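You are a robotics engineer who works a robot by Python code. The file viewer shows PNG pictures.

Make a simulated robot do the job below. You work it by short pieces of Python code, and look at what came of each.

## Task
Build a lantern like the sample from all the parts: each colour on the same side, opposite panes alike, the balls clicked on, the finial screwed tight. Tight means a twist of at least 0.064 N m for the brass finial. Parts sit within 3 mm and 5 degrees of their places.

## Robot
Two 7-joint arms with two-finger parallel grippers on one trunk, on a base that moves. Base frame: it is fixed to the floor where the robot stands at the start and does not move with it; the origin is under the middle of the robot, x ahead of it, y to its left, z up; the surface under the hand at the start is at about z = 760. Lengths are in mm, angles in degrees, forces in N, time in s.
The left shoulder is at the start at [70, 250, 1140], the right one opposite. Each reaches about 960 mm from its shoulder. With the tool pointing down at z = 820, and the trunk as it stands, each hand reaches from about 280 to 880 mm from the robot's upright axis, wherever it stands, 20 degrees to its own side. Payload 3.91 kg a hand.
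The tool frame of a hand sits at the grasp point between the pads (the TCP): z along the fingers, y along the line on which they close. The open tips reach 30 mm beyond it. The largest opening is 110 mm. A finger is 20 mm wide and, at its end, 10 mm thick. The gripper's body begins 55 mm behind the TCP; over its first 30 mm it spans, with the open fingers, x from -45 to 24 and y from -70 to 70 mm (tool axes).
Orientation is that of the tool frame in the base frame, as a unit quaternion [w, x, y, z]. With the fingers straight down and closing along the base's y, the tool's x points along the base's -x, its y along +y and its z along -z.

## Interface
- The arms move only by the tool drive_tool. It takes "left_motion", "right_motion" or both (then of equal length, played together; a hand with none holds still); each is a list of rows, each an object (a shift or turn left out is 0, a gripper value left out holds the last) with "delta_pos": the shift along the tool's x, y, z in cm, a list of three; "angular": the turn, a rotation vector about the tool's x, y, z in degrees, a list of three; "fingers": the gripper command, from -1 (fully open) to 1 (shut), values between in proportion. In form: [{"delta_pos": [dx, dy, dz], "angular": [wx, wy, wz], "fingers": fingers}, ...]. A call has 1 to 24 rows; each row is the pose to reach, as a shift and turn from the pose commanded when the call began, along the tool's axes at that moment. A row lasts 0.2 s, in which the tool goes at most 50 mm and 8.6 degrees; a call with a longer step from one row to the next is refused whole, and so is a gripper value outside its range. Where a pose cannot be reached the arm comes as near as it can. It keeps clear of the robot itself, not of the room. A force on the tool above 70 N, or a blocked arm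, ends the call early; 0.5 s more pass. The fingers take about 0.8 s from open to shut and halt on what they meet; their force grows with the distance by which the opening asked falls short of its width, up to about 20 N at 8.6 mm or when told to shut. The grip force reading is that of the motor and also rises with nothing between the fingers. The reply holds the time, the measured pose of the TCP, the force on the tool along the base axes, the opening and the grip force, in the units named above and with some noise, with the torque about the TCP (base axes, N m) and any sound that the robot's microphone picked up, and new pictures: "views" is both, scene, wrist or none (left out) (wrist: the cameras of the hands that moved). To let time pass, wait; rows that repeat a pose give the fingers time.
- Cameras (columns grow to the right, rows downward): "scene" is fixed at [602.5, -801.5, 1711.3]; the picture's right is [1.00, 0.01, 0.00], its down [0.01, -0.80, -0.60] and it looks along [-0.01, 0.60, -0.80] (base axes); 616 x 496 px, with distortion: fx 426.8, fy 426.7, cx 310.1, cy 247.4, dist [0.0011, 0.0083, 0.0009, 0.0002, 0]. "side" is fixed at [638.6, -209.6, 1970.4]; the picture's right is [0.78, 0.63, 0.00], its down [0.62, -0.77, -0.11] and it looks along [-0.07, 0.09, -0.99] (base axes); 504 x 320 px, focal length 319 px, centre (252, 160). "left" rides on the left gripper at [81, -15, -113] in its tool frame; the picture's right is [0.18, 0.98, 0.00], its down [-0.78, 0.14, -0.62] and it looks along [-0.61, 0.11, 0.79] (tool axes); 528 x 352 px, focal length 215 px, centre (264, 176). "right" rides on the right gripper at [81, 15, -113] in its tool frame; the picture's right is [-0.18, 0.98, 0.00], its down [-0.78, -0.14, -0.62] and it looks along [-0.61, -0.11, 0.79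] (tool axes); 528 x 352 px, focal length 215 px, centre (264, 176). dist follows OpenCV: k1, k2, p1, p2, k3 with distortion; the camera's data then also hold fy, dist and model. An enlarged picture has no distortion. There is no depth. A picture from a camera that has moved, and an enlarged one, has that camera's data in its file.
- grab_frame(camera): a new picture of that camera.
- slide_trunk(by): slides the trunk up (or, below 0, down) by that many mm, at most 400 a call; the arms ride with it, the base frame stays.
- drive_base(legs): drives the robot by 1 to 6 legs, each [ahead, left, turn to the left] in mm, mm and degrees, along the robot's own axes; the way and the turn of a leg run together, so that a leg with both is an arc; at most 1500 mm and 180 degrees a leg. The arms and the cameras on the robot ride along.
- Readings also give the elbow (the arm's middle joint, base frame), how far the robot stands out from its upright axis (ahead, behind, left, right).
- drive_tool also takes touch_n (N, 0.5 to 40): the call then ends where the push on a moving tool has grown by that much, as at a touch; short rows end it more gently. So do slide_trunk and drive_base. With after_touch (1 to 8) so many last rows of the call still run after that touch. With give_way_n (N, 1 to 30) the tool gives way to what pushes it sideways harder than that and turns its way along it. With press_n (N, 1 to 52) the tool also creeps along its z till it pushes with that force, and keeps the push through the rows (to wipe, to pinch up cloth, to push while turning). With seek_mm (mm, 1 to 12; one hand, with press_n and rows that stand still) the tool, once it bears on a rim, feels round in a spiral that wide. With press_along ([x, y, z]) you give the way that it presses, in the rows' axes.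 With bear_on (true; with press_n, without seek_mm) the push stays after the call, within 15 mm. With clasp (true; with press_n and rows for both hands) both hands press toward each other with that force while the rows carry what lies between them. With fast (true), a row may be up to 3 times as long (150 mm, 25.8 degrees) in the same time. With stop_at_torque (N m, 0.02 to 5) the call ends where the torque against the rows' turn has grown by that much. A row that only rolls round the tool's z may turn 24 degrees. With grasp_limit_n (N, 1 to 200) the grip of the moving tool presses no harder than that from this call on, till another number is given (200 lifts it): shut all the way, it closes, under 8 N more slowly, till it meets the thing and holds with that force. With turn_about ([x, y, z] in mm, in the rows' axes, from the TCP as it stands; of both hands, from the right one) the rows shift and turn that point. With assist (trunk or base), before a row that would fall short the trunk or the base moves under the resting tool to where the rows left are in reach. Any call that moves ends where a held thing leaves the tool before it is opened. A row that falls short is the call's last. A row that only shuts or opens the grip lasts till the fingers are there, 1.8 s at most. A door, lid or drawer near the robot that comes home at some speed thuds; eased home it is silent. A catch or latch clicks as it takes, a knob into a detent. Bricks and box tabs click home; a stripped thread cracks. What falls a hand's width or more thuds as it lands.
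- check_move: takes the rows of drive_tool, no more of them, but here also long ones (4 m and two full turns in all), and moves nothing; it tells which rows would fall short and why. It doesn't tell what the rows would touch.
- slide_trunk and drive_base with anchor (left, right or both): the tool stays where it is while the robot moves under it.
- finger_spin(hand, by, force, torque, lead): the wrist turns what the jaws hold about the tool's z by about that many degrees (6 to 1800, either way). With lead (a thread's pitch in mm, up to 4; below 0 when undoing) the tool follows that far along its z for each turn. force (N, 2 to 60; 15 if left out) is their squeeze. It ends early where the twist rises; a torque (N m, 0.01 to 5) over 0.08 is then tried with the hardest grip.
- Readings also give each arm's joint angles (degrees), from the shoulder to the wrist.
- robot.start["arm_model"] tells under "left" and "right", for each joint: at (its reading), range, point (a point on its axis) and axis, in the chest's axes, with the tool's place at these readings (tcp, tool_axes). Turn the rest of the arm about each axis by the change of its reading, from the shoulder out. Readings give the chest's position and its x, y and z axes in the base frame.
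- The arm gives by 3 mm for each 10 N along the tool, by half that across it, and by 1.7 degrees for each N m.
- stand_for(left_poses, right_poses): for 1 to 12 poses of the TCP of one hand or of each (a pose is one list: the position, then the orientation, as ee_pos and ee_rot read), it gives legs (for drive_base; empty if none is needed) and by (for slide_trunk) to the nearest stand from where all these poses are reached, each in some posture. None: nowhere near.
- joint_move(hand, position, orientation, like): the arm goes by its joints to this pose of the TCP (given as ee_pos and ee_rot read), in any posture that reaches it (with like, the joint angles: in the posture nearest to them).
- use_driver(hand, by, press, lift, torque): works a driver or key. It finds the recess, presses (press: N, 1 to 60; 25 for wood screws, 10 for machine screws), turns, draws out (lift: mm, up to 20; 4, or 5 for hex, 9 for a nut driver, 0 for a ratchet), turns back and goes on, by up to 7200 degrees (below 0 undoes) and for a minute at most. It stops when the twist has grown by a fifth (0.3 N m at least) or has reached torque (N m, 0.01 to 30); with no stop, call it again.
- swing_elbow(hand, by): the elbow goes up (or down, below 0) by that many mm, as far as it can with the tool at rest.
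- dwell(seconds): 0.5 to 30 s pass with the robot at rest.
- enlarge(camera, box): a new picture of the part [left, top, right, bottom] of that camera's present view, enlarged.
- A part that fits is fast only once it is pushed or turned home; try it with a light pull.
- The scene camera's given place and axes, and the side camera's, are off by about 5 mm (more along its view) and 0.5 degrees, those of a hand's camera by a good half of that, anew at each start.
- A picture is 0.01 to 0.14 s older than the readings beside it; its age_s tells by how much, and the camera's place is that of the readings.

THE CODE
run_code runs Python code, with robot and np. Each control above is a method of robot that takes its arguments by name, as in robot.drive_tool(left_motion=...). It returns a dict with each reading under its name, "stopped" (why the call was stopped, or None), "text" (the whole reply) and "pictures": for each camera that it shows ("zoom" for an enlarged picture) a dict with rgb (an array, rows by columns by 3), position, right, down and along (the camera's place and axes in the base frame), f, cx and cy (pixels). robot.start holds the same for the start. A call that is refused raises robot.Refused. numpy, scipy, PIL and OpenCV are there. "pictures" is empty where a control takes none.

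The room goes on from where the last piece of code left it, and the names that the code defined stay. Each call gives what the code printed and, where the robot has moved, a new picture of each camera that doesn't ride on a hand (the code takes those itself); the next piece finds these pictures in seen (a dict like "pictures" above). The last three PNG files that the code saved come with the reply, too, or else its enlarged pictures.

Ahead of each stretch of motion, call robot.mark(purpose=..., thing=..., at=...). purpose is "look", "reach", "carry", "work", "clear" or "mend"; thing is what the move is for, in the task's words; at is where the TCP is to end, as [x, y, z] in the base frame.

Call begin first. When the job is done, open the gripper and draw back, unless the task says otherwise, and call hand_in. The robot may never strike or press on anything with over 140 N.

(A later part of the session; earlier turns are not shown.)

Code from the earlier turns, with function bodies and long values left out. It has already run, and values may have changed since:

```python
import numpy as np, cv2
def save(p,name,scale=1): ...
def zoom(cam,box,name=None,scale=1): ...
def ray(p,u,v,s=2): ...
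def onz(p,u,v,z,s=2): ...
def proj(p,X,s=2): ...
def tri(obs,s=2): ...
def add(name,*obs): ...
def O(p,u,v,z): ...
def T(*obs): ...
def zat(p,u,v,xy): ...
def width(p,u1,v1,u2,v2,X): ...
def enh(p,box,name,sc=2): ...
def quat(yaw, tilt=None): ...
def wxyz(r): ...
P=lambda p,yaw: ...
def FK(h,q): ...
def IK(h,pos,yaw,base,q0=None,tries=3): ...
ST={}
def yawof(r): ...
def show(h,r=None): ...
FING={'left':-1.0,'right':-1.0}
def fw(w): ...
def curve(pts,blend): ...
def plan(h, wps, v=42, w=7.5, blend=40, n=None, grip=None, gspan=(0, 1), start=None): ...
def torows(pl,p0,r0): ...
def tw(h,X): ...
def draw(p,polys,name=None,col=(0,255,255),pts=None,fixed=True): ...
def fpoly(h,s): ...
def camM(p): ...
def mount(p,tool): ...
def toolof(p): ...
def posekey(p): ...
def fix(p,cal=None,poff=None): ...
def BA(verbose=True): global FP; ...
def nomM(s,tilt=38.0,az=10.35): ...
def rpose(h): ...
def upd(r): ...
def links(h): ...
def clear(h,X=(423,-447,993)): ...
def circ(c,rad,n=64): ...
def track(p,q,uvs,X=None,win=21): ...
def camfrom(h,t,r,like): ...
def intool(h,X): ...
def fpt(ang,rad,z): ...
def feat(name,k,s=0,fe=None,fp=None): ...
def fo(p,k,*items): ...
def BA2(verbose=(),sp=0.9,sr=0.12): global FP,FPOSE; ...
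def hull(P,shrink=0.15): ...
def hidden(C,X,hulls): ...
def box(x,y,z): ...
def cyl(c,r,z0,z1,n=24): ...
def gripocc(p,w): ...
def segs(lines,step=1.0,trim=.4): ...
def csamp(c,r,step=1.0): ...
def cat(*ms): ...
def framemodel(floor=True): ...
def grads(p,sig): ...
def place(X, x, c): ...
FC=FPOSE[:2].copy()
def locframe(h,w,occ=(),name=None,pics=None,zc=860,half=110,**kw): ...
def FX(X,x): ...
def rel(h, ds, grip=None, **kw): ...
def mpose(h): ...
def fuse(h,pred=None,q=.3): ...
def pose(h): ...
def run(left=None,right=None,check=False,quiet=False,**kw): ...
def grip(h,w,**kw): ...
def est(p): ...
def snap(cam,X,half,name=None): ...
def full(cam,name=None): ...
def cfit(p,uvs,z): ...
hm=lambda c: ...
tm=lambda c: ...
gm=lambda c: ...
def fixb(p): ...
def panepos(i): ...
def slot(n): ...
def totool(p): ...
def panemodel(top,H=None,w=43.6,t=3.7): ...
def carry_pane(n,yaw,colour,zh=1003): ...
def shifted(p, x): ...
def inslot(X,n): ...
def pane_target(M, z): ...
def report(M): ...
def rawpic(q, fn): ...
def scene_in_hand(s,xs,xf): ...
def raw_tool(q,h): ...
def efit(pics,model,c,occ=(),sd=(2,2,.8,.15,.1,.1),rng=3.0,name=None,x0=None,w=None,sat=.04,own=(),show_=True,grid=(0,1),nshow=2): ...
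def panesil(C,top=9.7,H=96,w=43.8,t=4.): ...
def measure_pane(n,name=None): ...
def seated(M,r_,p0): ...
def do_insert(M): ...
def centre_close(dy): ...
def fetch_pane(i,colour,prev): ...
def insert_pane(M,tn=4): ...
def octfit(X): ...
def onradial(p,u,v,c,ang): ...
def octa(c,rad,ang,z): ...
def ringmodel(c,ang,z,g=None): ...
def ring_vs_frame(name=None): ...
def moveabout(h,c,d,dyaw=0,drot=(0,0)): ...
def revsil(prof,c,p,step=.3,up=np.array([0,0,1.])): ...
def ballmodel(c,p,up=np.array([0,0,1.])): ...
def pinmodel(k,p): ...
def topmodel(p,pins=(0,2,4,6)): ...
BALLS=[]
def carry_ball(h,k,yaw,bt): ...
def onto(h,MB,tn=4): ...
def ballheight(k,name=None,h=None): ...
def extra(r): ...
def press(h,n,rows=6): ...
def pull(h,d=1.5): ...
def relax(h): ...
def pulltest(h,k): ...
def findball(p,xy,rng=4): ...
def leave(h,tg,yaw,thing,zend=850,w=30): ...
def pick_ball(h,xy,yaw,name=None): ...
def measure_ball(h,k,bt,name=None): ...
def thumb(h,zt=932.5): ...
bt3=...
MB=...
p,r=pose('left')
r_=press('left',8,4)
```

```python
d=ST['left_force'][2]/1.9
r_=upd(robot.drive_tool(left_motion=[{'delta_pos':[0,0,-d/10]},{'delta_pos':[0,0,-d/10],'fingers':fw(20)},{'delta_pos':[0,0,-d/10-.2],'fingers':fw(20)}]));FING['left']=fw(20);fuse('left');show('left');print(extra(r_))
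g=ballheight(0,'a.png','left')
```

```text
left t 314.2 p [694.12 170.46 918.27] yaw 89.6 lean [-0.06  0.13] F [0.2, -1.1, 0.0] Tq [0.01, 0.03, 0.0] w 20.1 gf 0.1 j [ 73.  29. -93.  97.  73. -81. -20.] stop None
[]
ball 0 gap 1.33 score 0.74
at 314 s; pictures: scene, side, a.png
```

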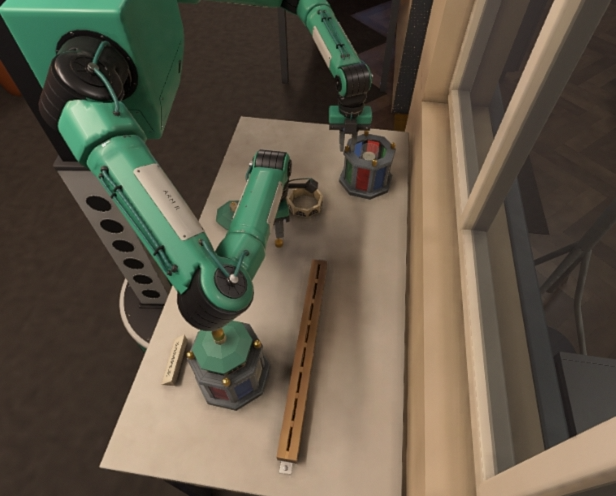

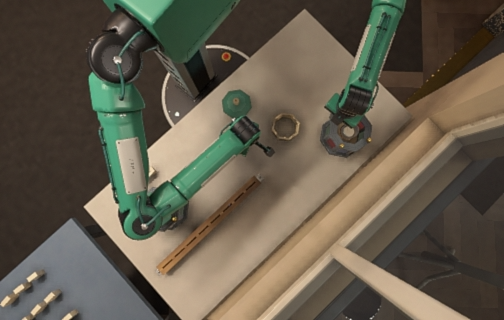

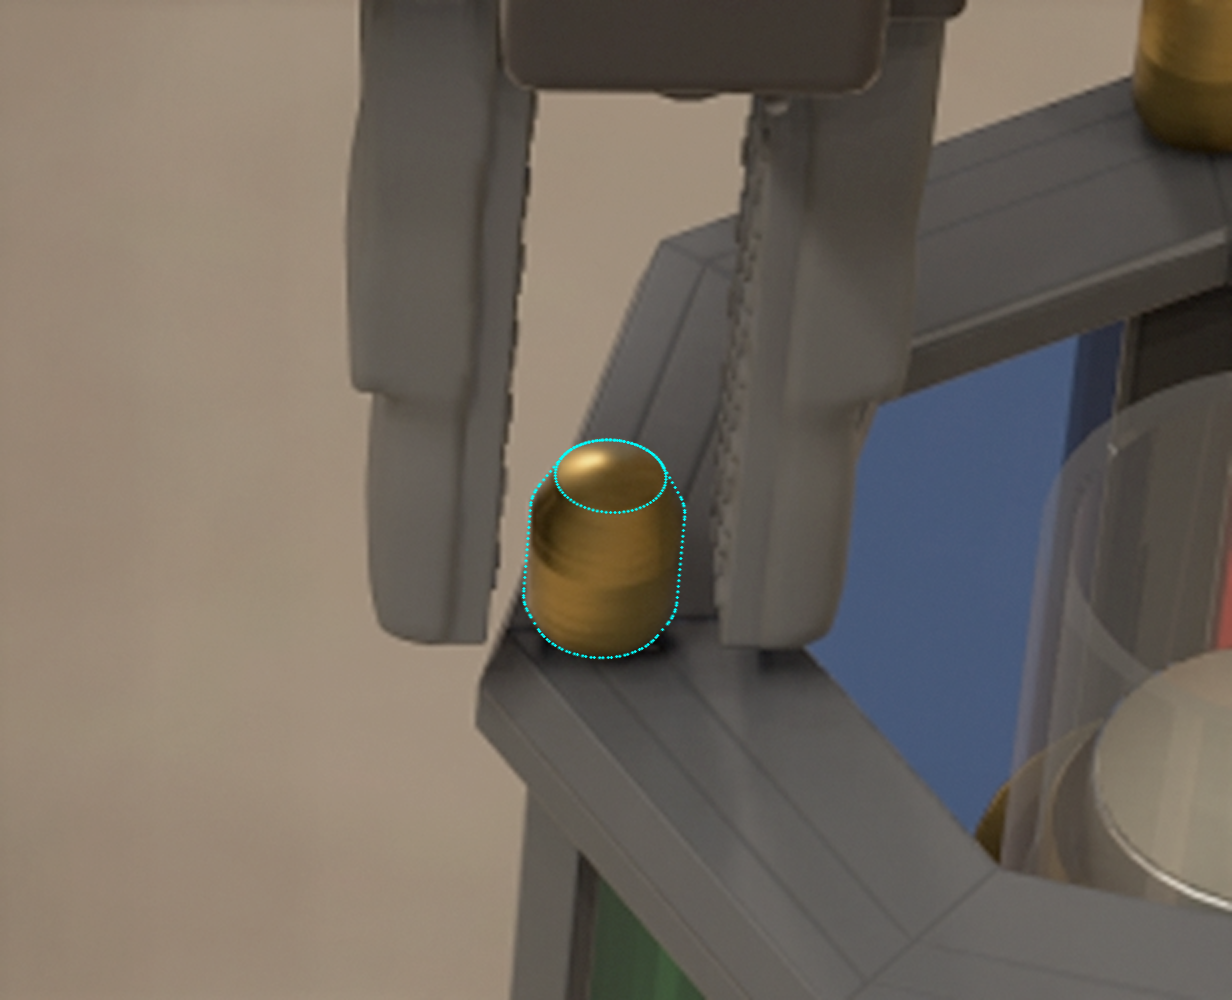

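```python
h='left';p,r=pose(h);robot.mark(purpose='work',thing='ball',at=[p[0],p[1],929])
dz=933-p[2]
r_=run(**{h:[(p+[0,0,dz*a_],r,f) for a_,f in[(.25,fw(20)),(.7,fw(20)),(1,fw(20)),(1,fw(14))]]})
print('gap',ballheight(0,None,'left'))
r_=grip(h,0)
print('gap',ballheight(0,None,'left'))
r_=press(h,22,8)
g=ballheight(0,'a.png','left')
```

```text
left t 315.6 p [694.52 170.8  932.5 ] yaw 89.6 lean [-0.    0.11] F [-0.2, 0.0, 0.0] Tq [-0.01, 0.04, -0.02] w 13.8 gf 0.0 j [ 74.  29. -92.  98.  74. -82. -20.] stop None
ball 0 gap 1.23 score 0.73
gap 1.2347366771101975
left t 316.4 p [694.68 170.78 932.37] yaw 89.6 lean [-0.02  0.11] F [0.5, 0.0, 0.1] Tq [0.04, 0.01, 0.0] w 0.0 gf 15.7 j [ 74.  29. -92.  98.  74. -82. -20.] stop None
ball 0 gap 1.44 score 0.74
gap 1.4352844811230898
left t 318.2 p [695.18 169.92 929.2 ] yaw 89.6 lean [0.1  0.12] F [-1.6, 2.3, 21.4] Tq [0.05, 0.1, 0.01] w 0.0 gf 15.4 j [ 73.  29. -92.  97.  74. -82. -21.] stop None
['heard: snap']
ball 0 gap 0.38 score 0.73
at 318 s; pictures: scene, side, a.png
```

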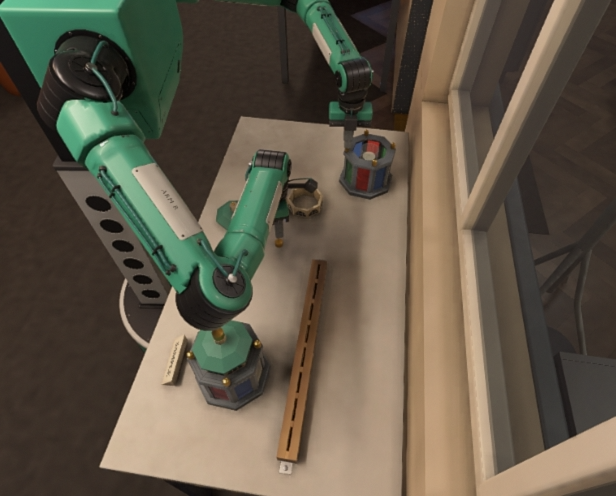

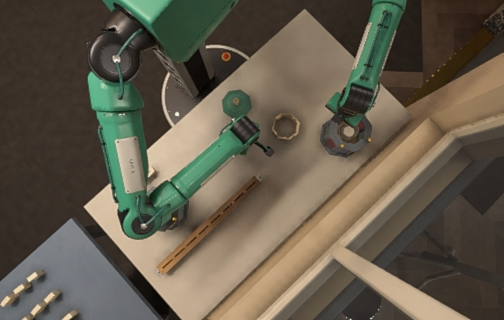

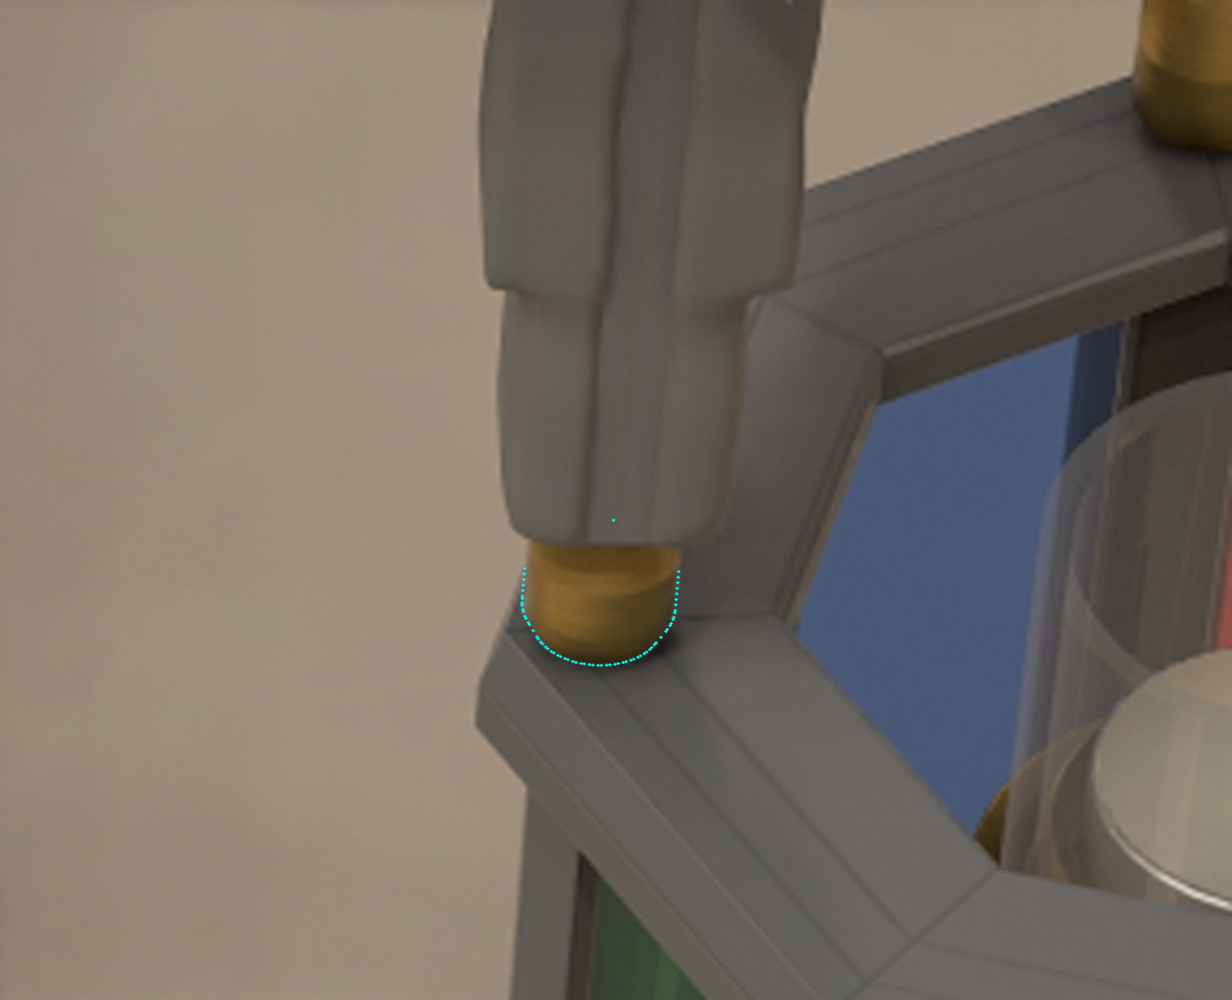

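```python
res=pulltest('left',0);print(res)
```

```text
left t 319.5 p [693.77 170.78 931.87] yaw 89.6 lean [0.25 0.22] F [0.5, -0.3, -0.2] Tq [-0.02, -0.01, 0.03] w 22.2 gf 0.0 j [ 73.  29. -92.  98.  74. -82. -20.] stop None
[]
regrip [  0.6    0.42 -16.17]
left t 321.6 p [694.57 171.29 916.48] yaw 89.6 lean [0.17 0.  ] F [-0.5, -1.3, -0.5] Tq [-0.04, -0.07, -0.01] w 12.9 gf 19.8 j [ 72.  29. -92.  97.  73. -81. -21.] stop None
left t 322.7 p [694.77 171.43 917.24] yaw 89.5 lean [ 0.06 -0.21] F [0.6, -2.4, -3.2] Tq [-0.04, -0.03, -0.05] w 12.9 gf 19.3 j [ 72.  29. -92.  97.  73. -81. -21.] stop None
[] ['left_mean force: [0.07, -2.44, -2.82]', 'right_mean force: [-0.23, 0.35, 0.13]']
ball 0 gap 0.30 score 0.75
(-2.82, np.float64(0.2967902987240813))
at 323 s; pictures: scene, side, a.png
```

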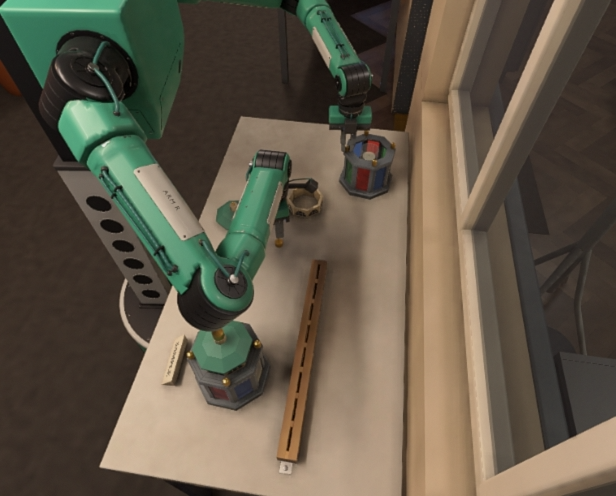

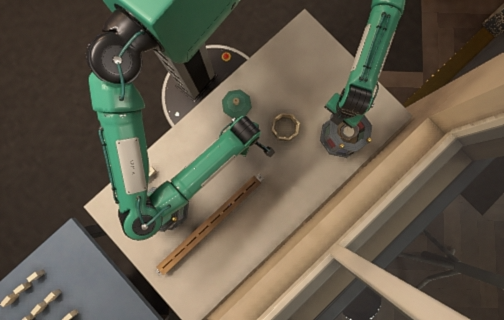

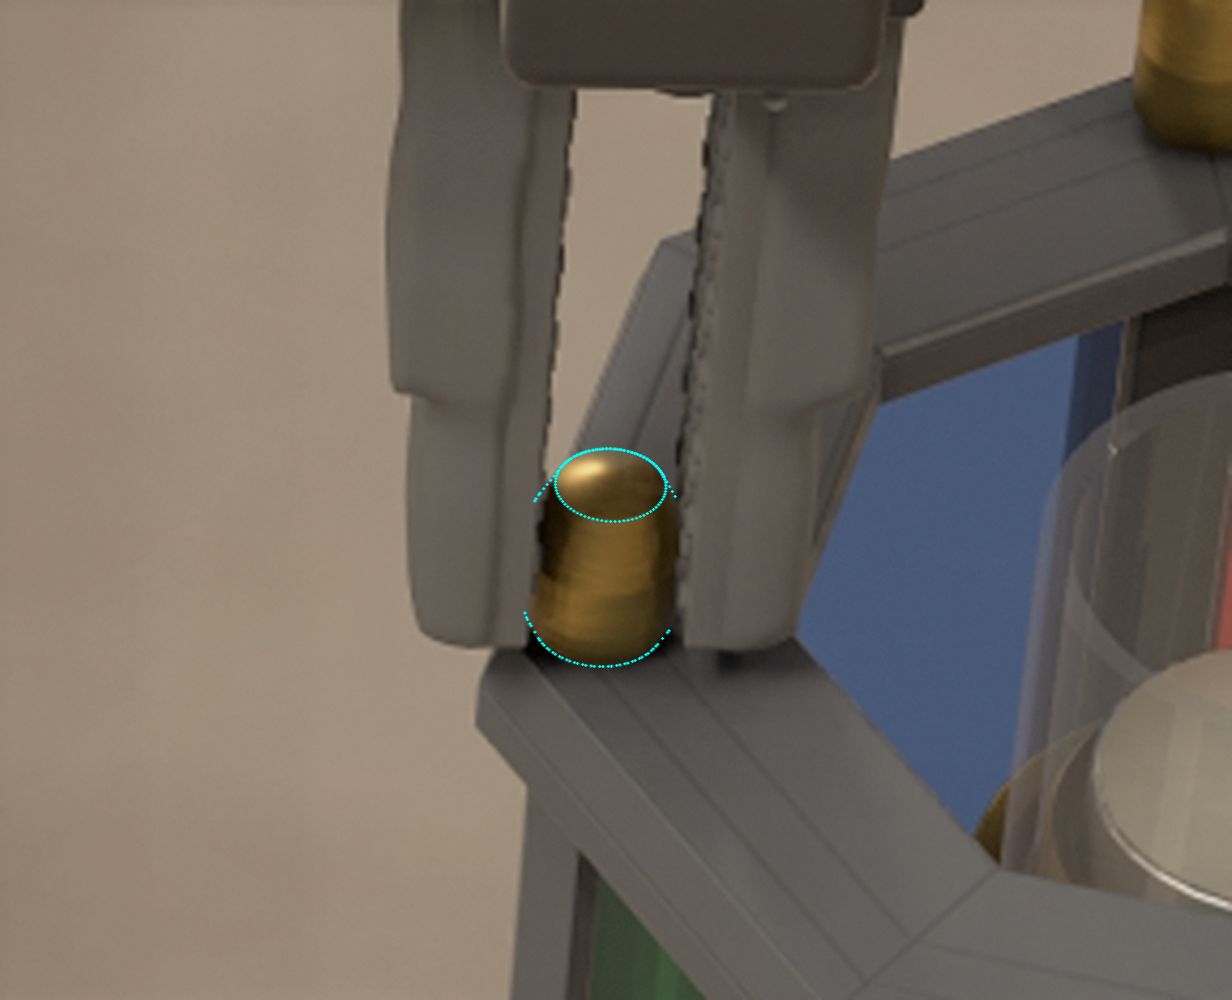

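```python
BALLS.append(0)
s_g=snap('scene',[576,66,780],26,'a.png')
d_g=snap('side',[576,66,780],24,'b.png')
f_r=full('right','c.png')
```

```text
at 323 s; pictures: a.png, b.png, c.png
```

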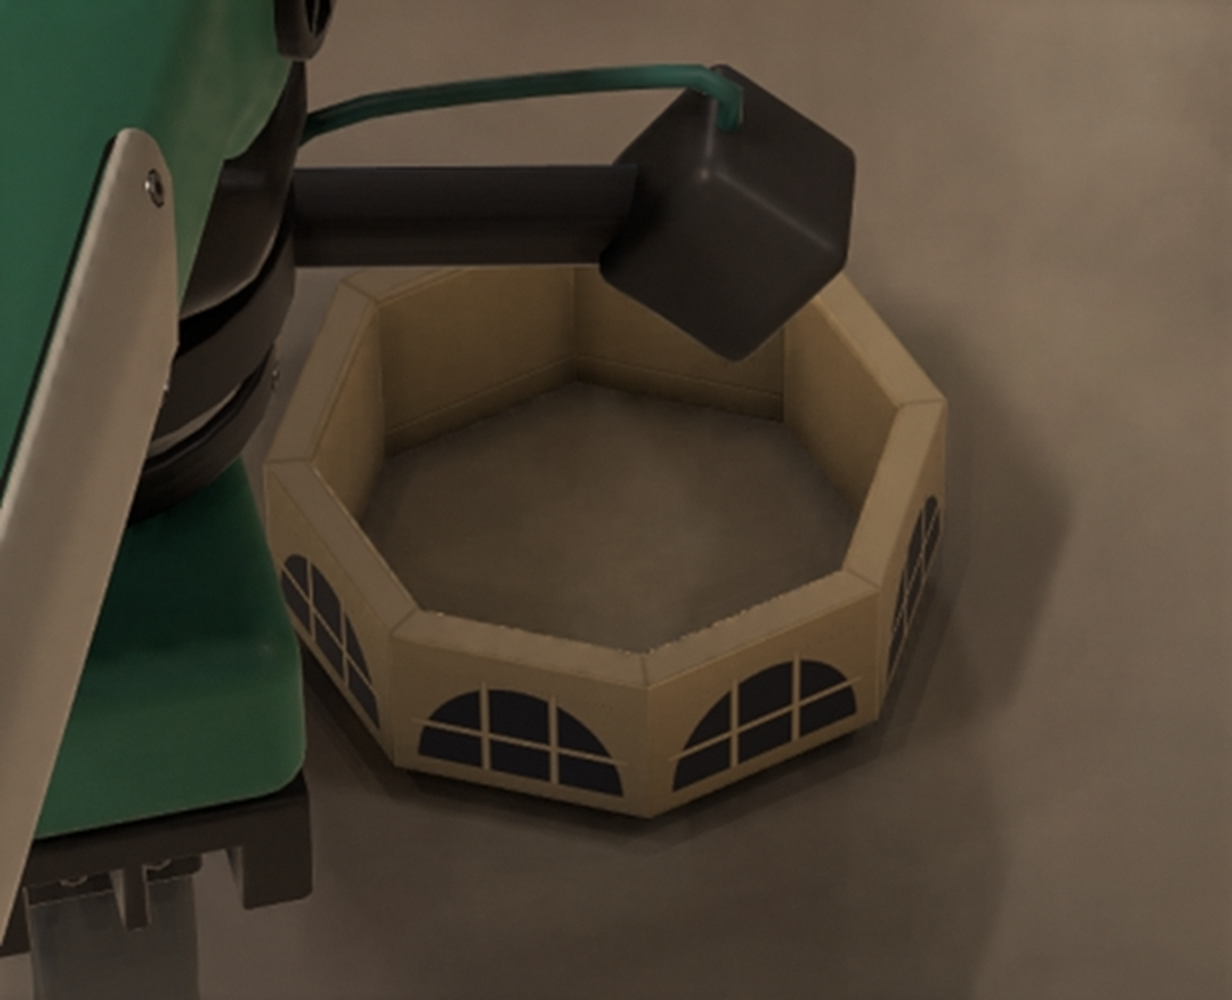

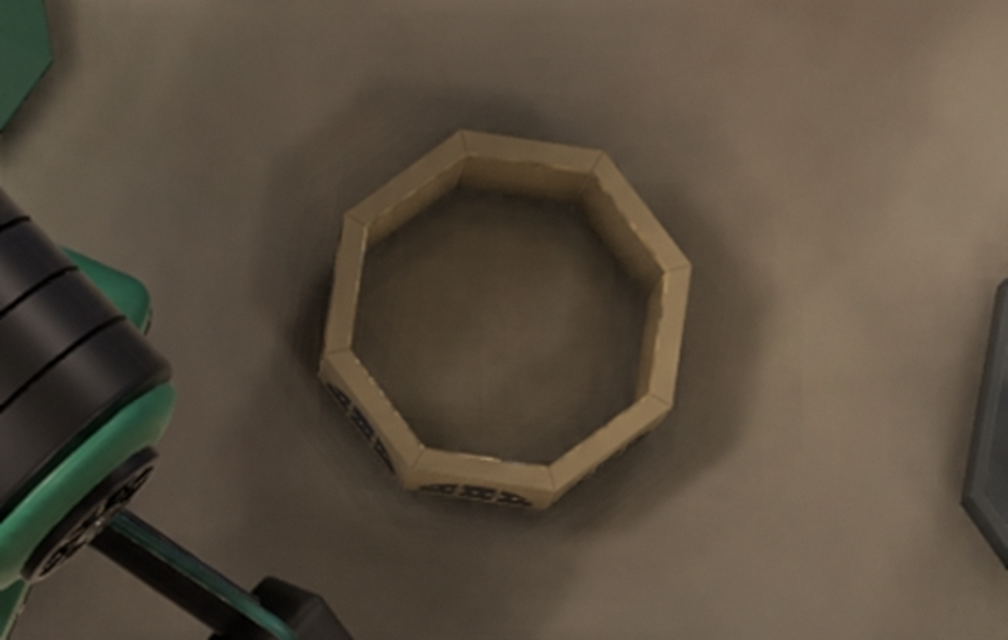

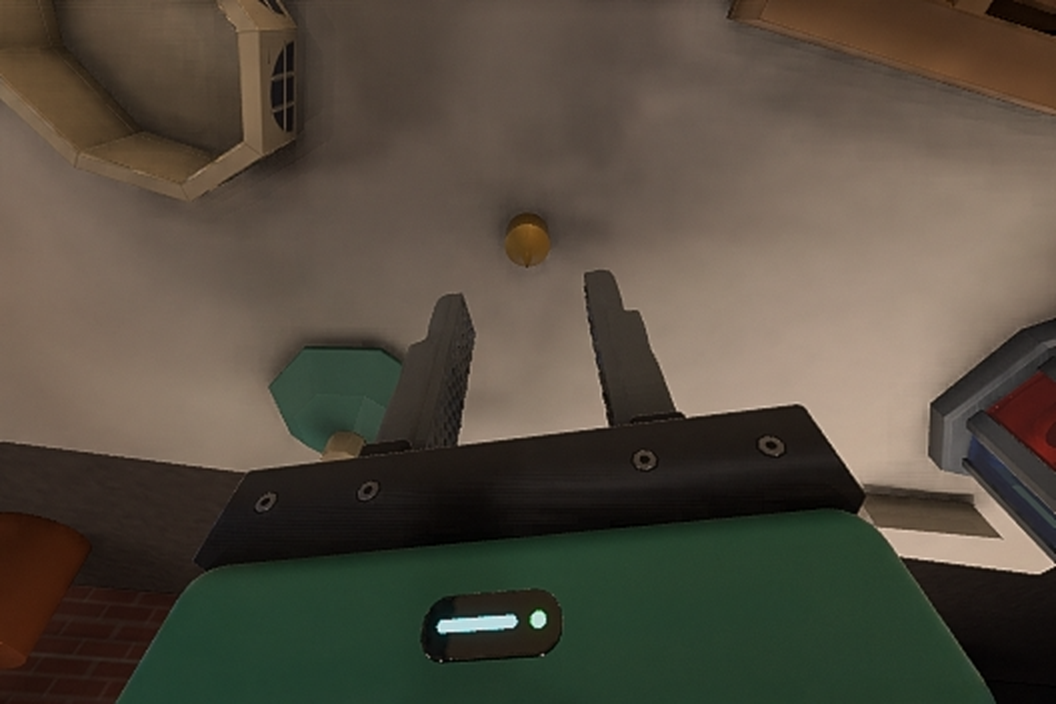

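```python
ot=[(265,463),(391,637),(648,687),(879,590),(946,400),(341,283)];it=[(310,460),(417,611),(644,654),(845,569),(901,405),(376,304)]
Xo=np.array([O(s_g,u,v,797) for u,v in ot]);Xi=np.array([O(s_g,u,v,797) for u,v in it])
print(Xo,Xi)
def ofit(X):
    from scipy.optimize import least_squares
    def res(q):
        d=X[:,:2]-q[:2];a=np.degrees(np.arctan2(d[:,1],d[:,0]));k=np.round((a-q[3])/45);an=np.radians(q[3]+45*k)
        return (d-q[2]*np.stack([np.cos(an),np.sin(an)],1)).ravel()
    best=None
    A=np.c_[2*X[:,:2],np.ones(len(X))];s=np.linalg.lstsq(A,(X[:,:2]**2).sum(1),rcond=None)[0];c0=s[:2];r0=np.sqrt(s[2]+c0@c0)
    for a0 in(0,15,30):
        r=least_squares(res,[*c0,r0,a0])
        if best is None or r.cost<best.cost: best=r
    return best.x,np.abs(best.fun).max()
print(ofit(Xo),ofit(Xi))
Xd=np.array([O(d_g,u,v,797) for u,v in[(462,131),(603,152),(691,265),(672,405),(555,486),(413,465),(326,352),(345,214)]]);print('side',ofit(Xd))
for (u,v),X in zip([(395,765),(652,818),(878,719)],Xo[1:4]):
    zs=np.arange(755,780,.05);e=[np.linalg.norm(O(s_g,u,v,z)[:2]-X[:2]) for z in zs];print('shoulder z',zs[np.argmin(e)],min(e))
```

```text
[[523.16  57.9  797.  ]
 [543.73  22.38 797.  ]
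 [582.55  12.77 797.  ]
 [617.13  32.72 797.  ]
 [627.46  72.29 797.  ]
 [533.28  96.33 797.  ]] [[530.02  58.6  797.  ]
 [547.46  27.68 797.  ]
 [581.84  19.37 797.  ]
 [611.98  36.95 797.  ]
 [620.53  71.16 797.  ]
 [538.91  91.85 797.  ]]
(array([575.3 ,  64.76,  52.65,   7.93]), np.float64(0.40719128164317997)) (array([575.32,  64.59,  45.78,   8.02]), np.float64(0.40124390617240113))
side (array([575.1 ,  65.92,  52.27,   7.87]), np.float64(0.593413691322592))
shoulder z 767.8499999999883 0.33788783158341446
shoulder z 767.049999999989 0.3953702557802552
shoulder z 767.6999999999884 0.3044367875988223
at 323 s; pictures: none, as the robot has not moved
```

```python
GG=dict(ro=52.5,ri=45.8,h=30.,sp=6.5,rs=48.5)
def galmodel(c,ang,z,g=None):
    # z: top
    g=g or GG;L=[];H=[]
    for rad,dz in((g['ro'],0),(g['ri'],0),(g['ro'],-g['h'])):
        P_=octa(c,rad,ang,z+dz);L+=list(zip(P_[:-1],P_[1:]))
    L+=list(zip(octa(c,g['ri'],ang,z)[:8],octa(c,g['ro'],ang,z)[:8]))
    L+=list(zip(octa(c,g['ro'],ang,z)[:8],octa(c,g['ro'],ang,z-g['h'])[:8]))
    P_=octa(c,g['ri'],ang,z-g['h']-g['sp']);L+=list(zip(P_[:-1],P_[1:]))
    for k in range(8):
        H.append(hull([octa(c,rad,ang,z+dz)[k+j] for j in(0,1) for rad in(g['ri'],g['ro']) for dz in(0,-g['h'])],.2))
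        H.append(hull([octa(c,rad,ang,z+dz)[k+j] for j in(0,1) for rad in(g['ri'],g['rs']) for dz in(-g['h']+1,-g['h']-g['sp'])],.2))
    return segs(L,1.5),H
GC=np.array([575.3,65.2]);GA=7.9
r_=leave('left',GC,75.4,'gallery',zend=855,w=110)
if r_ is not None and not r_['stopped']:
    g1=snap('left',[*GC,785],110,'b.png');M_,H_=galmodel(GC,GA,797)
    x=efit([g1],M_,[*GC,797],own=H_,w=110,sd=(2,2,1.5,1,.1,.1),name='a.png')
```

```text
10 rows: every row is in reach
left t 325.9 p [575.7   65.32 854.5 ] yaw 75.4 lean [0.02 0.18] F [1.0, -0.3, -0.1] Tq [-0.02, 0.0, 0.01] w 109.9 gf 0.0 j [  66.   17. -100.  103.   63.  -80.  -14.] stop None
efit [-0.75  0.5  -1.45  0.43 -0.03  0.01] score 0.669 n [499]
at 326 s; pictures: scene, side, b.png, a.png
```

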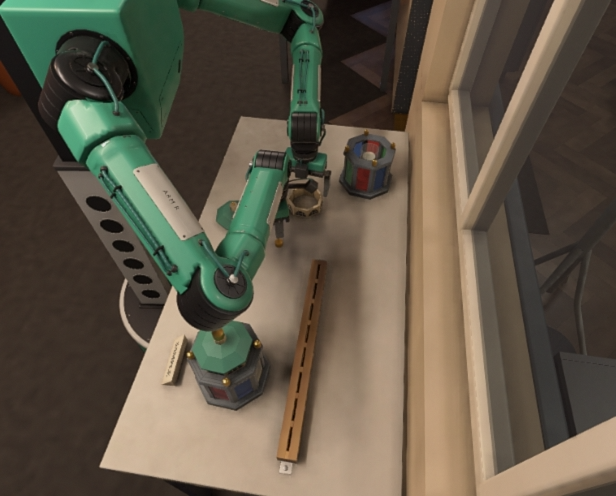

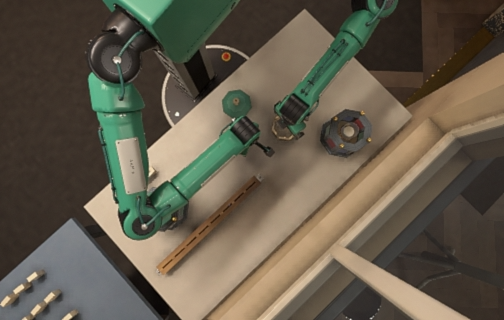

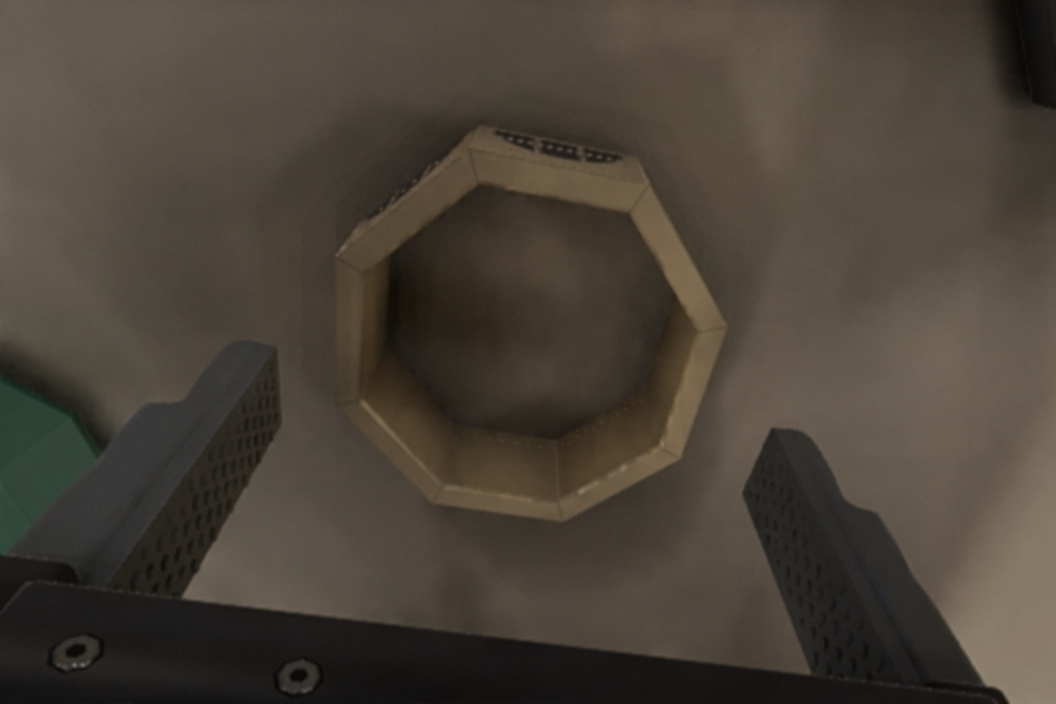

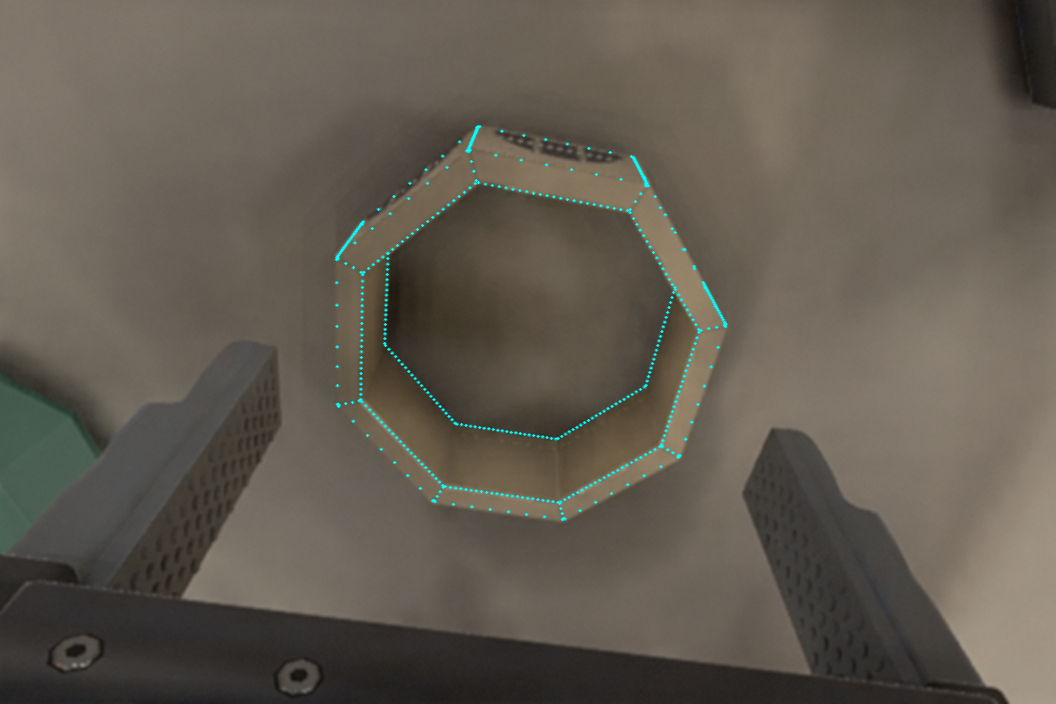

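```python
def segs2(L,step=1.5,trim=.5):
    X=[];Tn=[]
    for a,b in L:
        a=np.array(a,float);b=np.array(b,float);l=np.linalg.norm(b-a);d=(b-a)/l
        for s in np.linspace(trim,l-trim,max(2,int(l/step))): X.append(a+s*d);Tn.append(d)
    return np.array(X),np.array(Tn)
def galmodel(c,ang,z,g=None,inner=True):
    g=g or GG;L=[];H=[]
    for rad,dz in((g['ro'],0),(g['ri'],0),(g['ro'],-g['h'])):
        P_=octa(c,rad,ang,z+dz);L+=list(zip(P_[:-1],P_[1:]))
    L+=list(zip(octa(c,g['ri'],ang,z)[:8],octa(c,g['ro'],ang,z)[:8]))
    L+=list(zip(octa(c,g['ro'],ang,z)[:8],octa(c,g['ro'],ang,z-g['h'])[:8]))
    if inner: P_=octa(c,g['ri'],ang,z-g['h']-g['sp']);L+=list(zip(P_[:-1],P_[1:]))
    for k in range(8):
        H.append(hull([octa(c,rad,ang,z+dz)[k+j] for j in(0,1) for rad in(g['ri'],g['ro']) for dz in(0,-g['h'])],.2))
        H.append(hull([octa(c,rad,ang,z+dz)[k+j] for j in(0,1) for rad in(g['ri'],g['rs']) for dz in(-g['h']+1,-g['h']-g['sp'])],.2))
    return segs2(L,1.5),H
gc=GC+x[:2];ga=GA+x[3]
robot.mark(purpose='reach',thing='gallery',at=[*gc,805])
r_=run(left=plan('left',[([*gc,804.5],ga+67.5)],v=22))
if not r_['stopped']:
    grip('left',0)
    g2=snap('left',[*gc,785],150,'b.png');M_,H_=galmodel(gc,ga,796)
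    x=efit([g2],M_,[*gc,796],own=H_,w=ST['left_grip_width'],sd=(2,2,1.5,1,.3,.3),name='a.png')
```

```text
left t 327.1 p [574.68  65.41 804.29] yaw 75.9 lean [-0.03  0.  ] F [1.4, 1.1, -0.5] Tq [0.03, 0.01, -0.01] w 109.9 gf 0.0 j [  62.   16. -102.   98.   60.  -76.  -15.] stop None
left t 328.2 p [574.82  65.33 804.21] yaw 75.9 lean [-0.05  0.01] F [-0.7, 0.2, 0.5] Tq [-0.04, -0.04, 0.03] w 97.4 gf 19.9 j [  62.   16. -102.   98.   60.  -76.  -15.] stop None
efit [ 0.31  0.92  0.01 -0.2  -0.11  0.02] score 0.658 n [591]
at 328 s; pictures: scene, side, b.png, a.png
```

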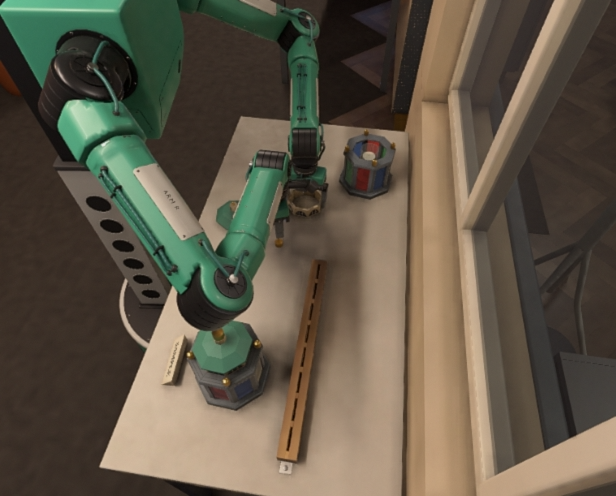

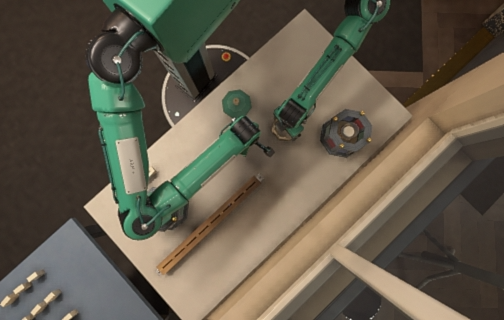

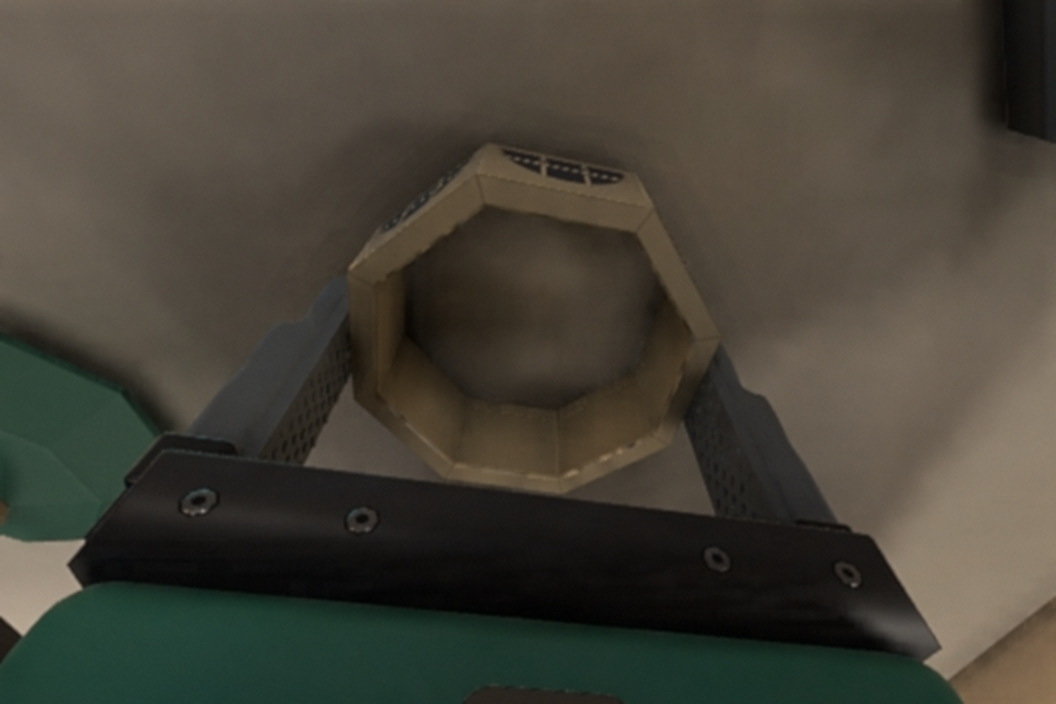

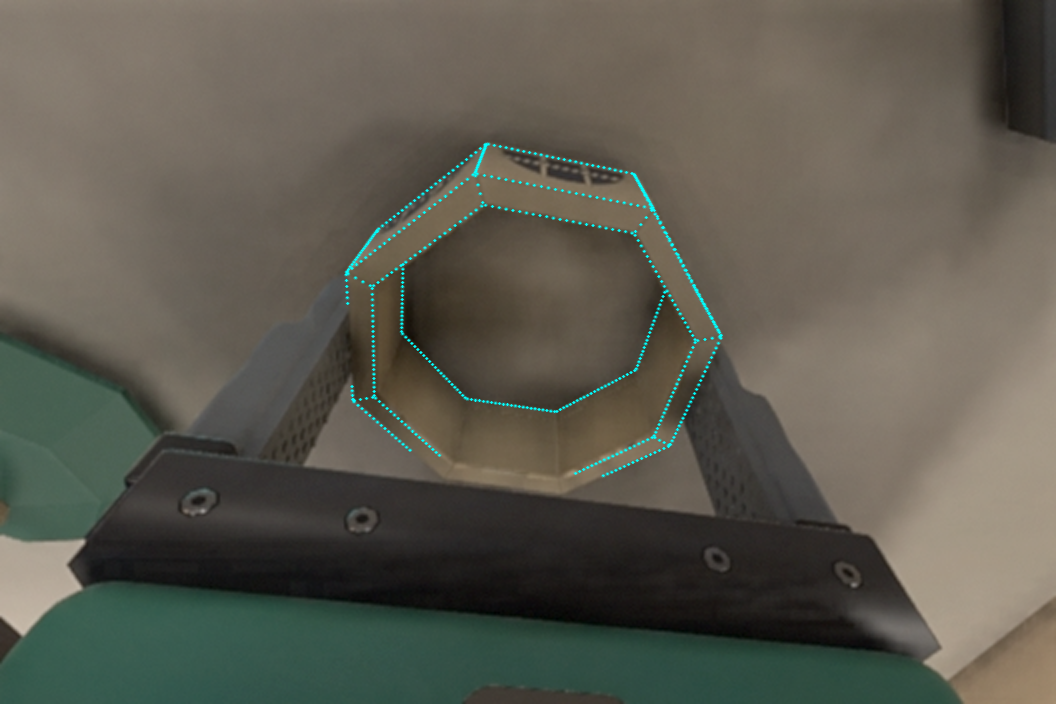

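```python
res=[]
for ro in(52,52.5,53,53.5):
  for wall in(6.5,7.0):
    g=dict(GG,ro=ro,ri=ro-wall);M_,H_=galmodel(gc,ga,796,g,inner=False)
    best=None
    for z0 in(-2,0):
        x=efit([g1,g2],M_,[*gc,796],own=H_,occ=gripocc(g2,97.4)[:1]*0,sd=(2,2,2,1,.3,.3),rng=0,x0=[0,.5+z0*.4,z0,0,0,0],show_=False)
        if best is None or efit.score>best[0]: best=(efit.score,x)
    print(ro,wall,'%.3f'%best[0],best[1])
```

```text
52 6.5 0.639 [ 0.29  1.35  1.13 -0.39 -0.25 -0.08]
52 7.0 0.649 [ 0.31  1.65  1.66 -0.3  -0.4  -0.03]
52.5 6.5 0.641 [ 0.22  0.55 -0.3  -0.39 -0.18 -0.05]
52.5 7.0 0.654 [ 0.21  0.77  0.1  -0.39 -0.28  0.02]
53 6.5 0.642 [ 0.09 -0.23 -1.63 -0.27 -0.06 -0.04]
53 7.0 0.658 [ 0.13  0.02 -1.22 -0.33 -0.25 -0.02]
53.5 6.5 0.642 [ 0.   -1.1  -3.18 -0.14 -0.17  0.01]
53.5 7.0 0.661 [ 0.1  -0.85 -2.88 -0.49 -0.17 -0.05]
at 328 s; pictures: none, as the robot has not moved
```

```python
GG.update(ro=53.,ri=46.1,h=30.,sp=5.)
h='left';p,r=pose(h);gt=r.inv().apply(np.array([gc[0]+.13,gc[1]+.02,794.8])-p);print(gt)
yaw=5.7+67.5;R1=quat(yaw);tg=np.array([FC[0]-.6,FC[1]-.2,926.])-R1.apply(gt)
robot.mark(purpose='carry',thing='gallery',at=[tg[0],tg[1],921.5])
pl=plan(h,[([p[0],p[1],840],'h'),([p[0],p[1],972],None),([tg[0],tg[1],972],R1),(tg,R1)],blend=[3,55,14],v=36)
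for q in pl: print(np.round(q[0]),round(float(np.linalg.norm(q[0][:2]-FC))))
c=run(left=pl,check=True)
```

```text
[ 0.35 -0.22  9.41]
[575.  65. 812.] 218
[575.  65. 837.] 218
[575.  65. 870.] 218
[575.  65. 903.] 218
[577.  66. 936.] 216
[592.  75. 963.] 199
[619.  91. 972.] 167
[647. 108. 972.] 134
[675. 125. 972.] 101
[704. 142. 972.] 68
[732. 159. 972.] 35
[760. 175. 968.] 4
[762. 176. 944.] 1
[762. 176. 935.] 1
14 rows: every row is in reach
at 328 s; pictures: scene, side
```

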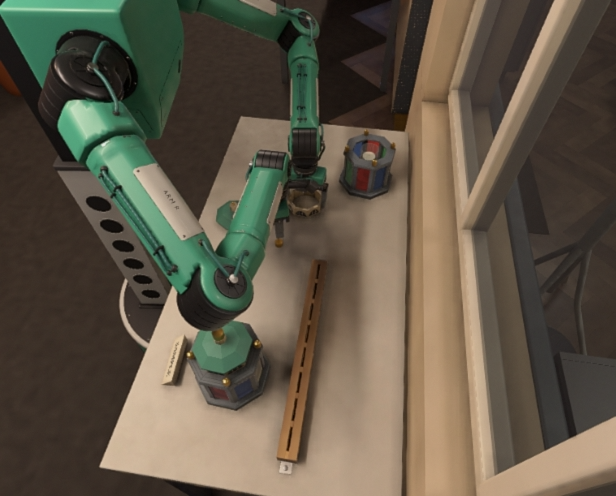

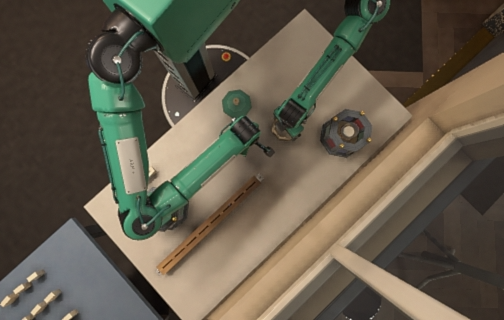

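```python
pl=pl[:11]+[(np.array([*tg[:2]+[-7,-4.2],970.]),R1,1.0),(np.array([*tg[:2],961.]),R1,1.0),(np.array([*tg[:2],948.]),R1,1.0),(np.array([*tg[:2],939.]),R1,1.0),(tg,R1,1.0)]
r_=run(left=pl)
w=ST['left_grip_width']
a=snap('left',[*FC,890],170,'a.png');s=snap('scene',[*FC,890],36,'b.png')
```

```text
left t 331.7 p [762.19 176.51 935.62] yaw 73.2 lean [0.08 0.01] F [0.1, 0.7, -1.5] Tq [-0.01, -0.04, -0.02] w 97.4 gf 20.1 j [ 76.  26. -92.  85.  77. -81. -46.] stop None
at 332 s; pictures: scene, side, a.png, b.png
```

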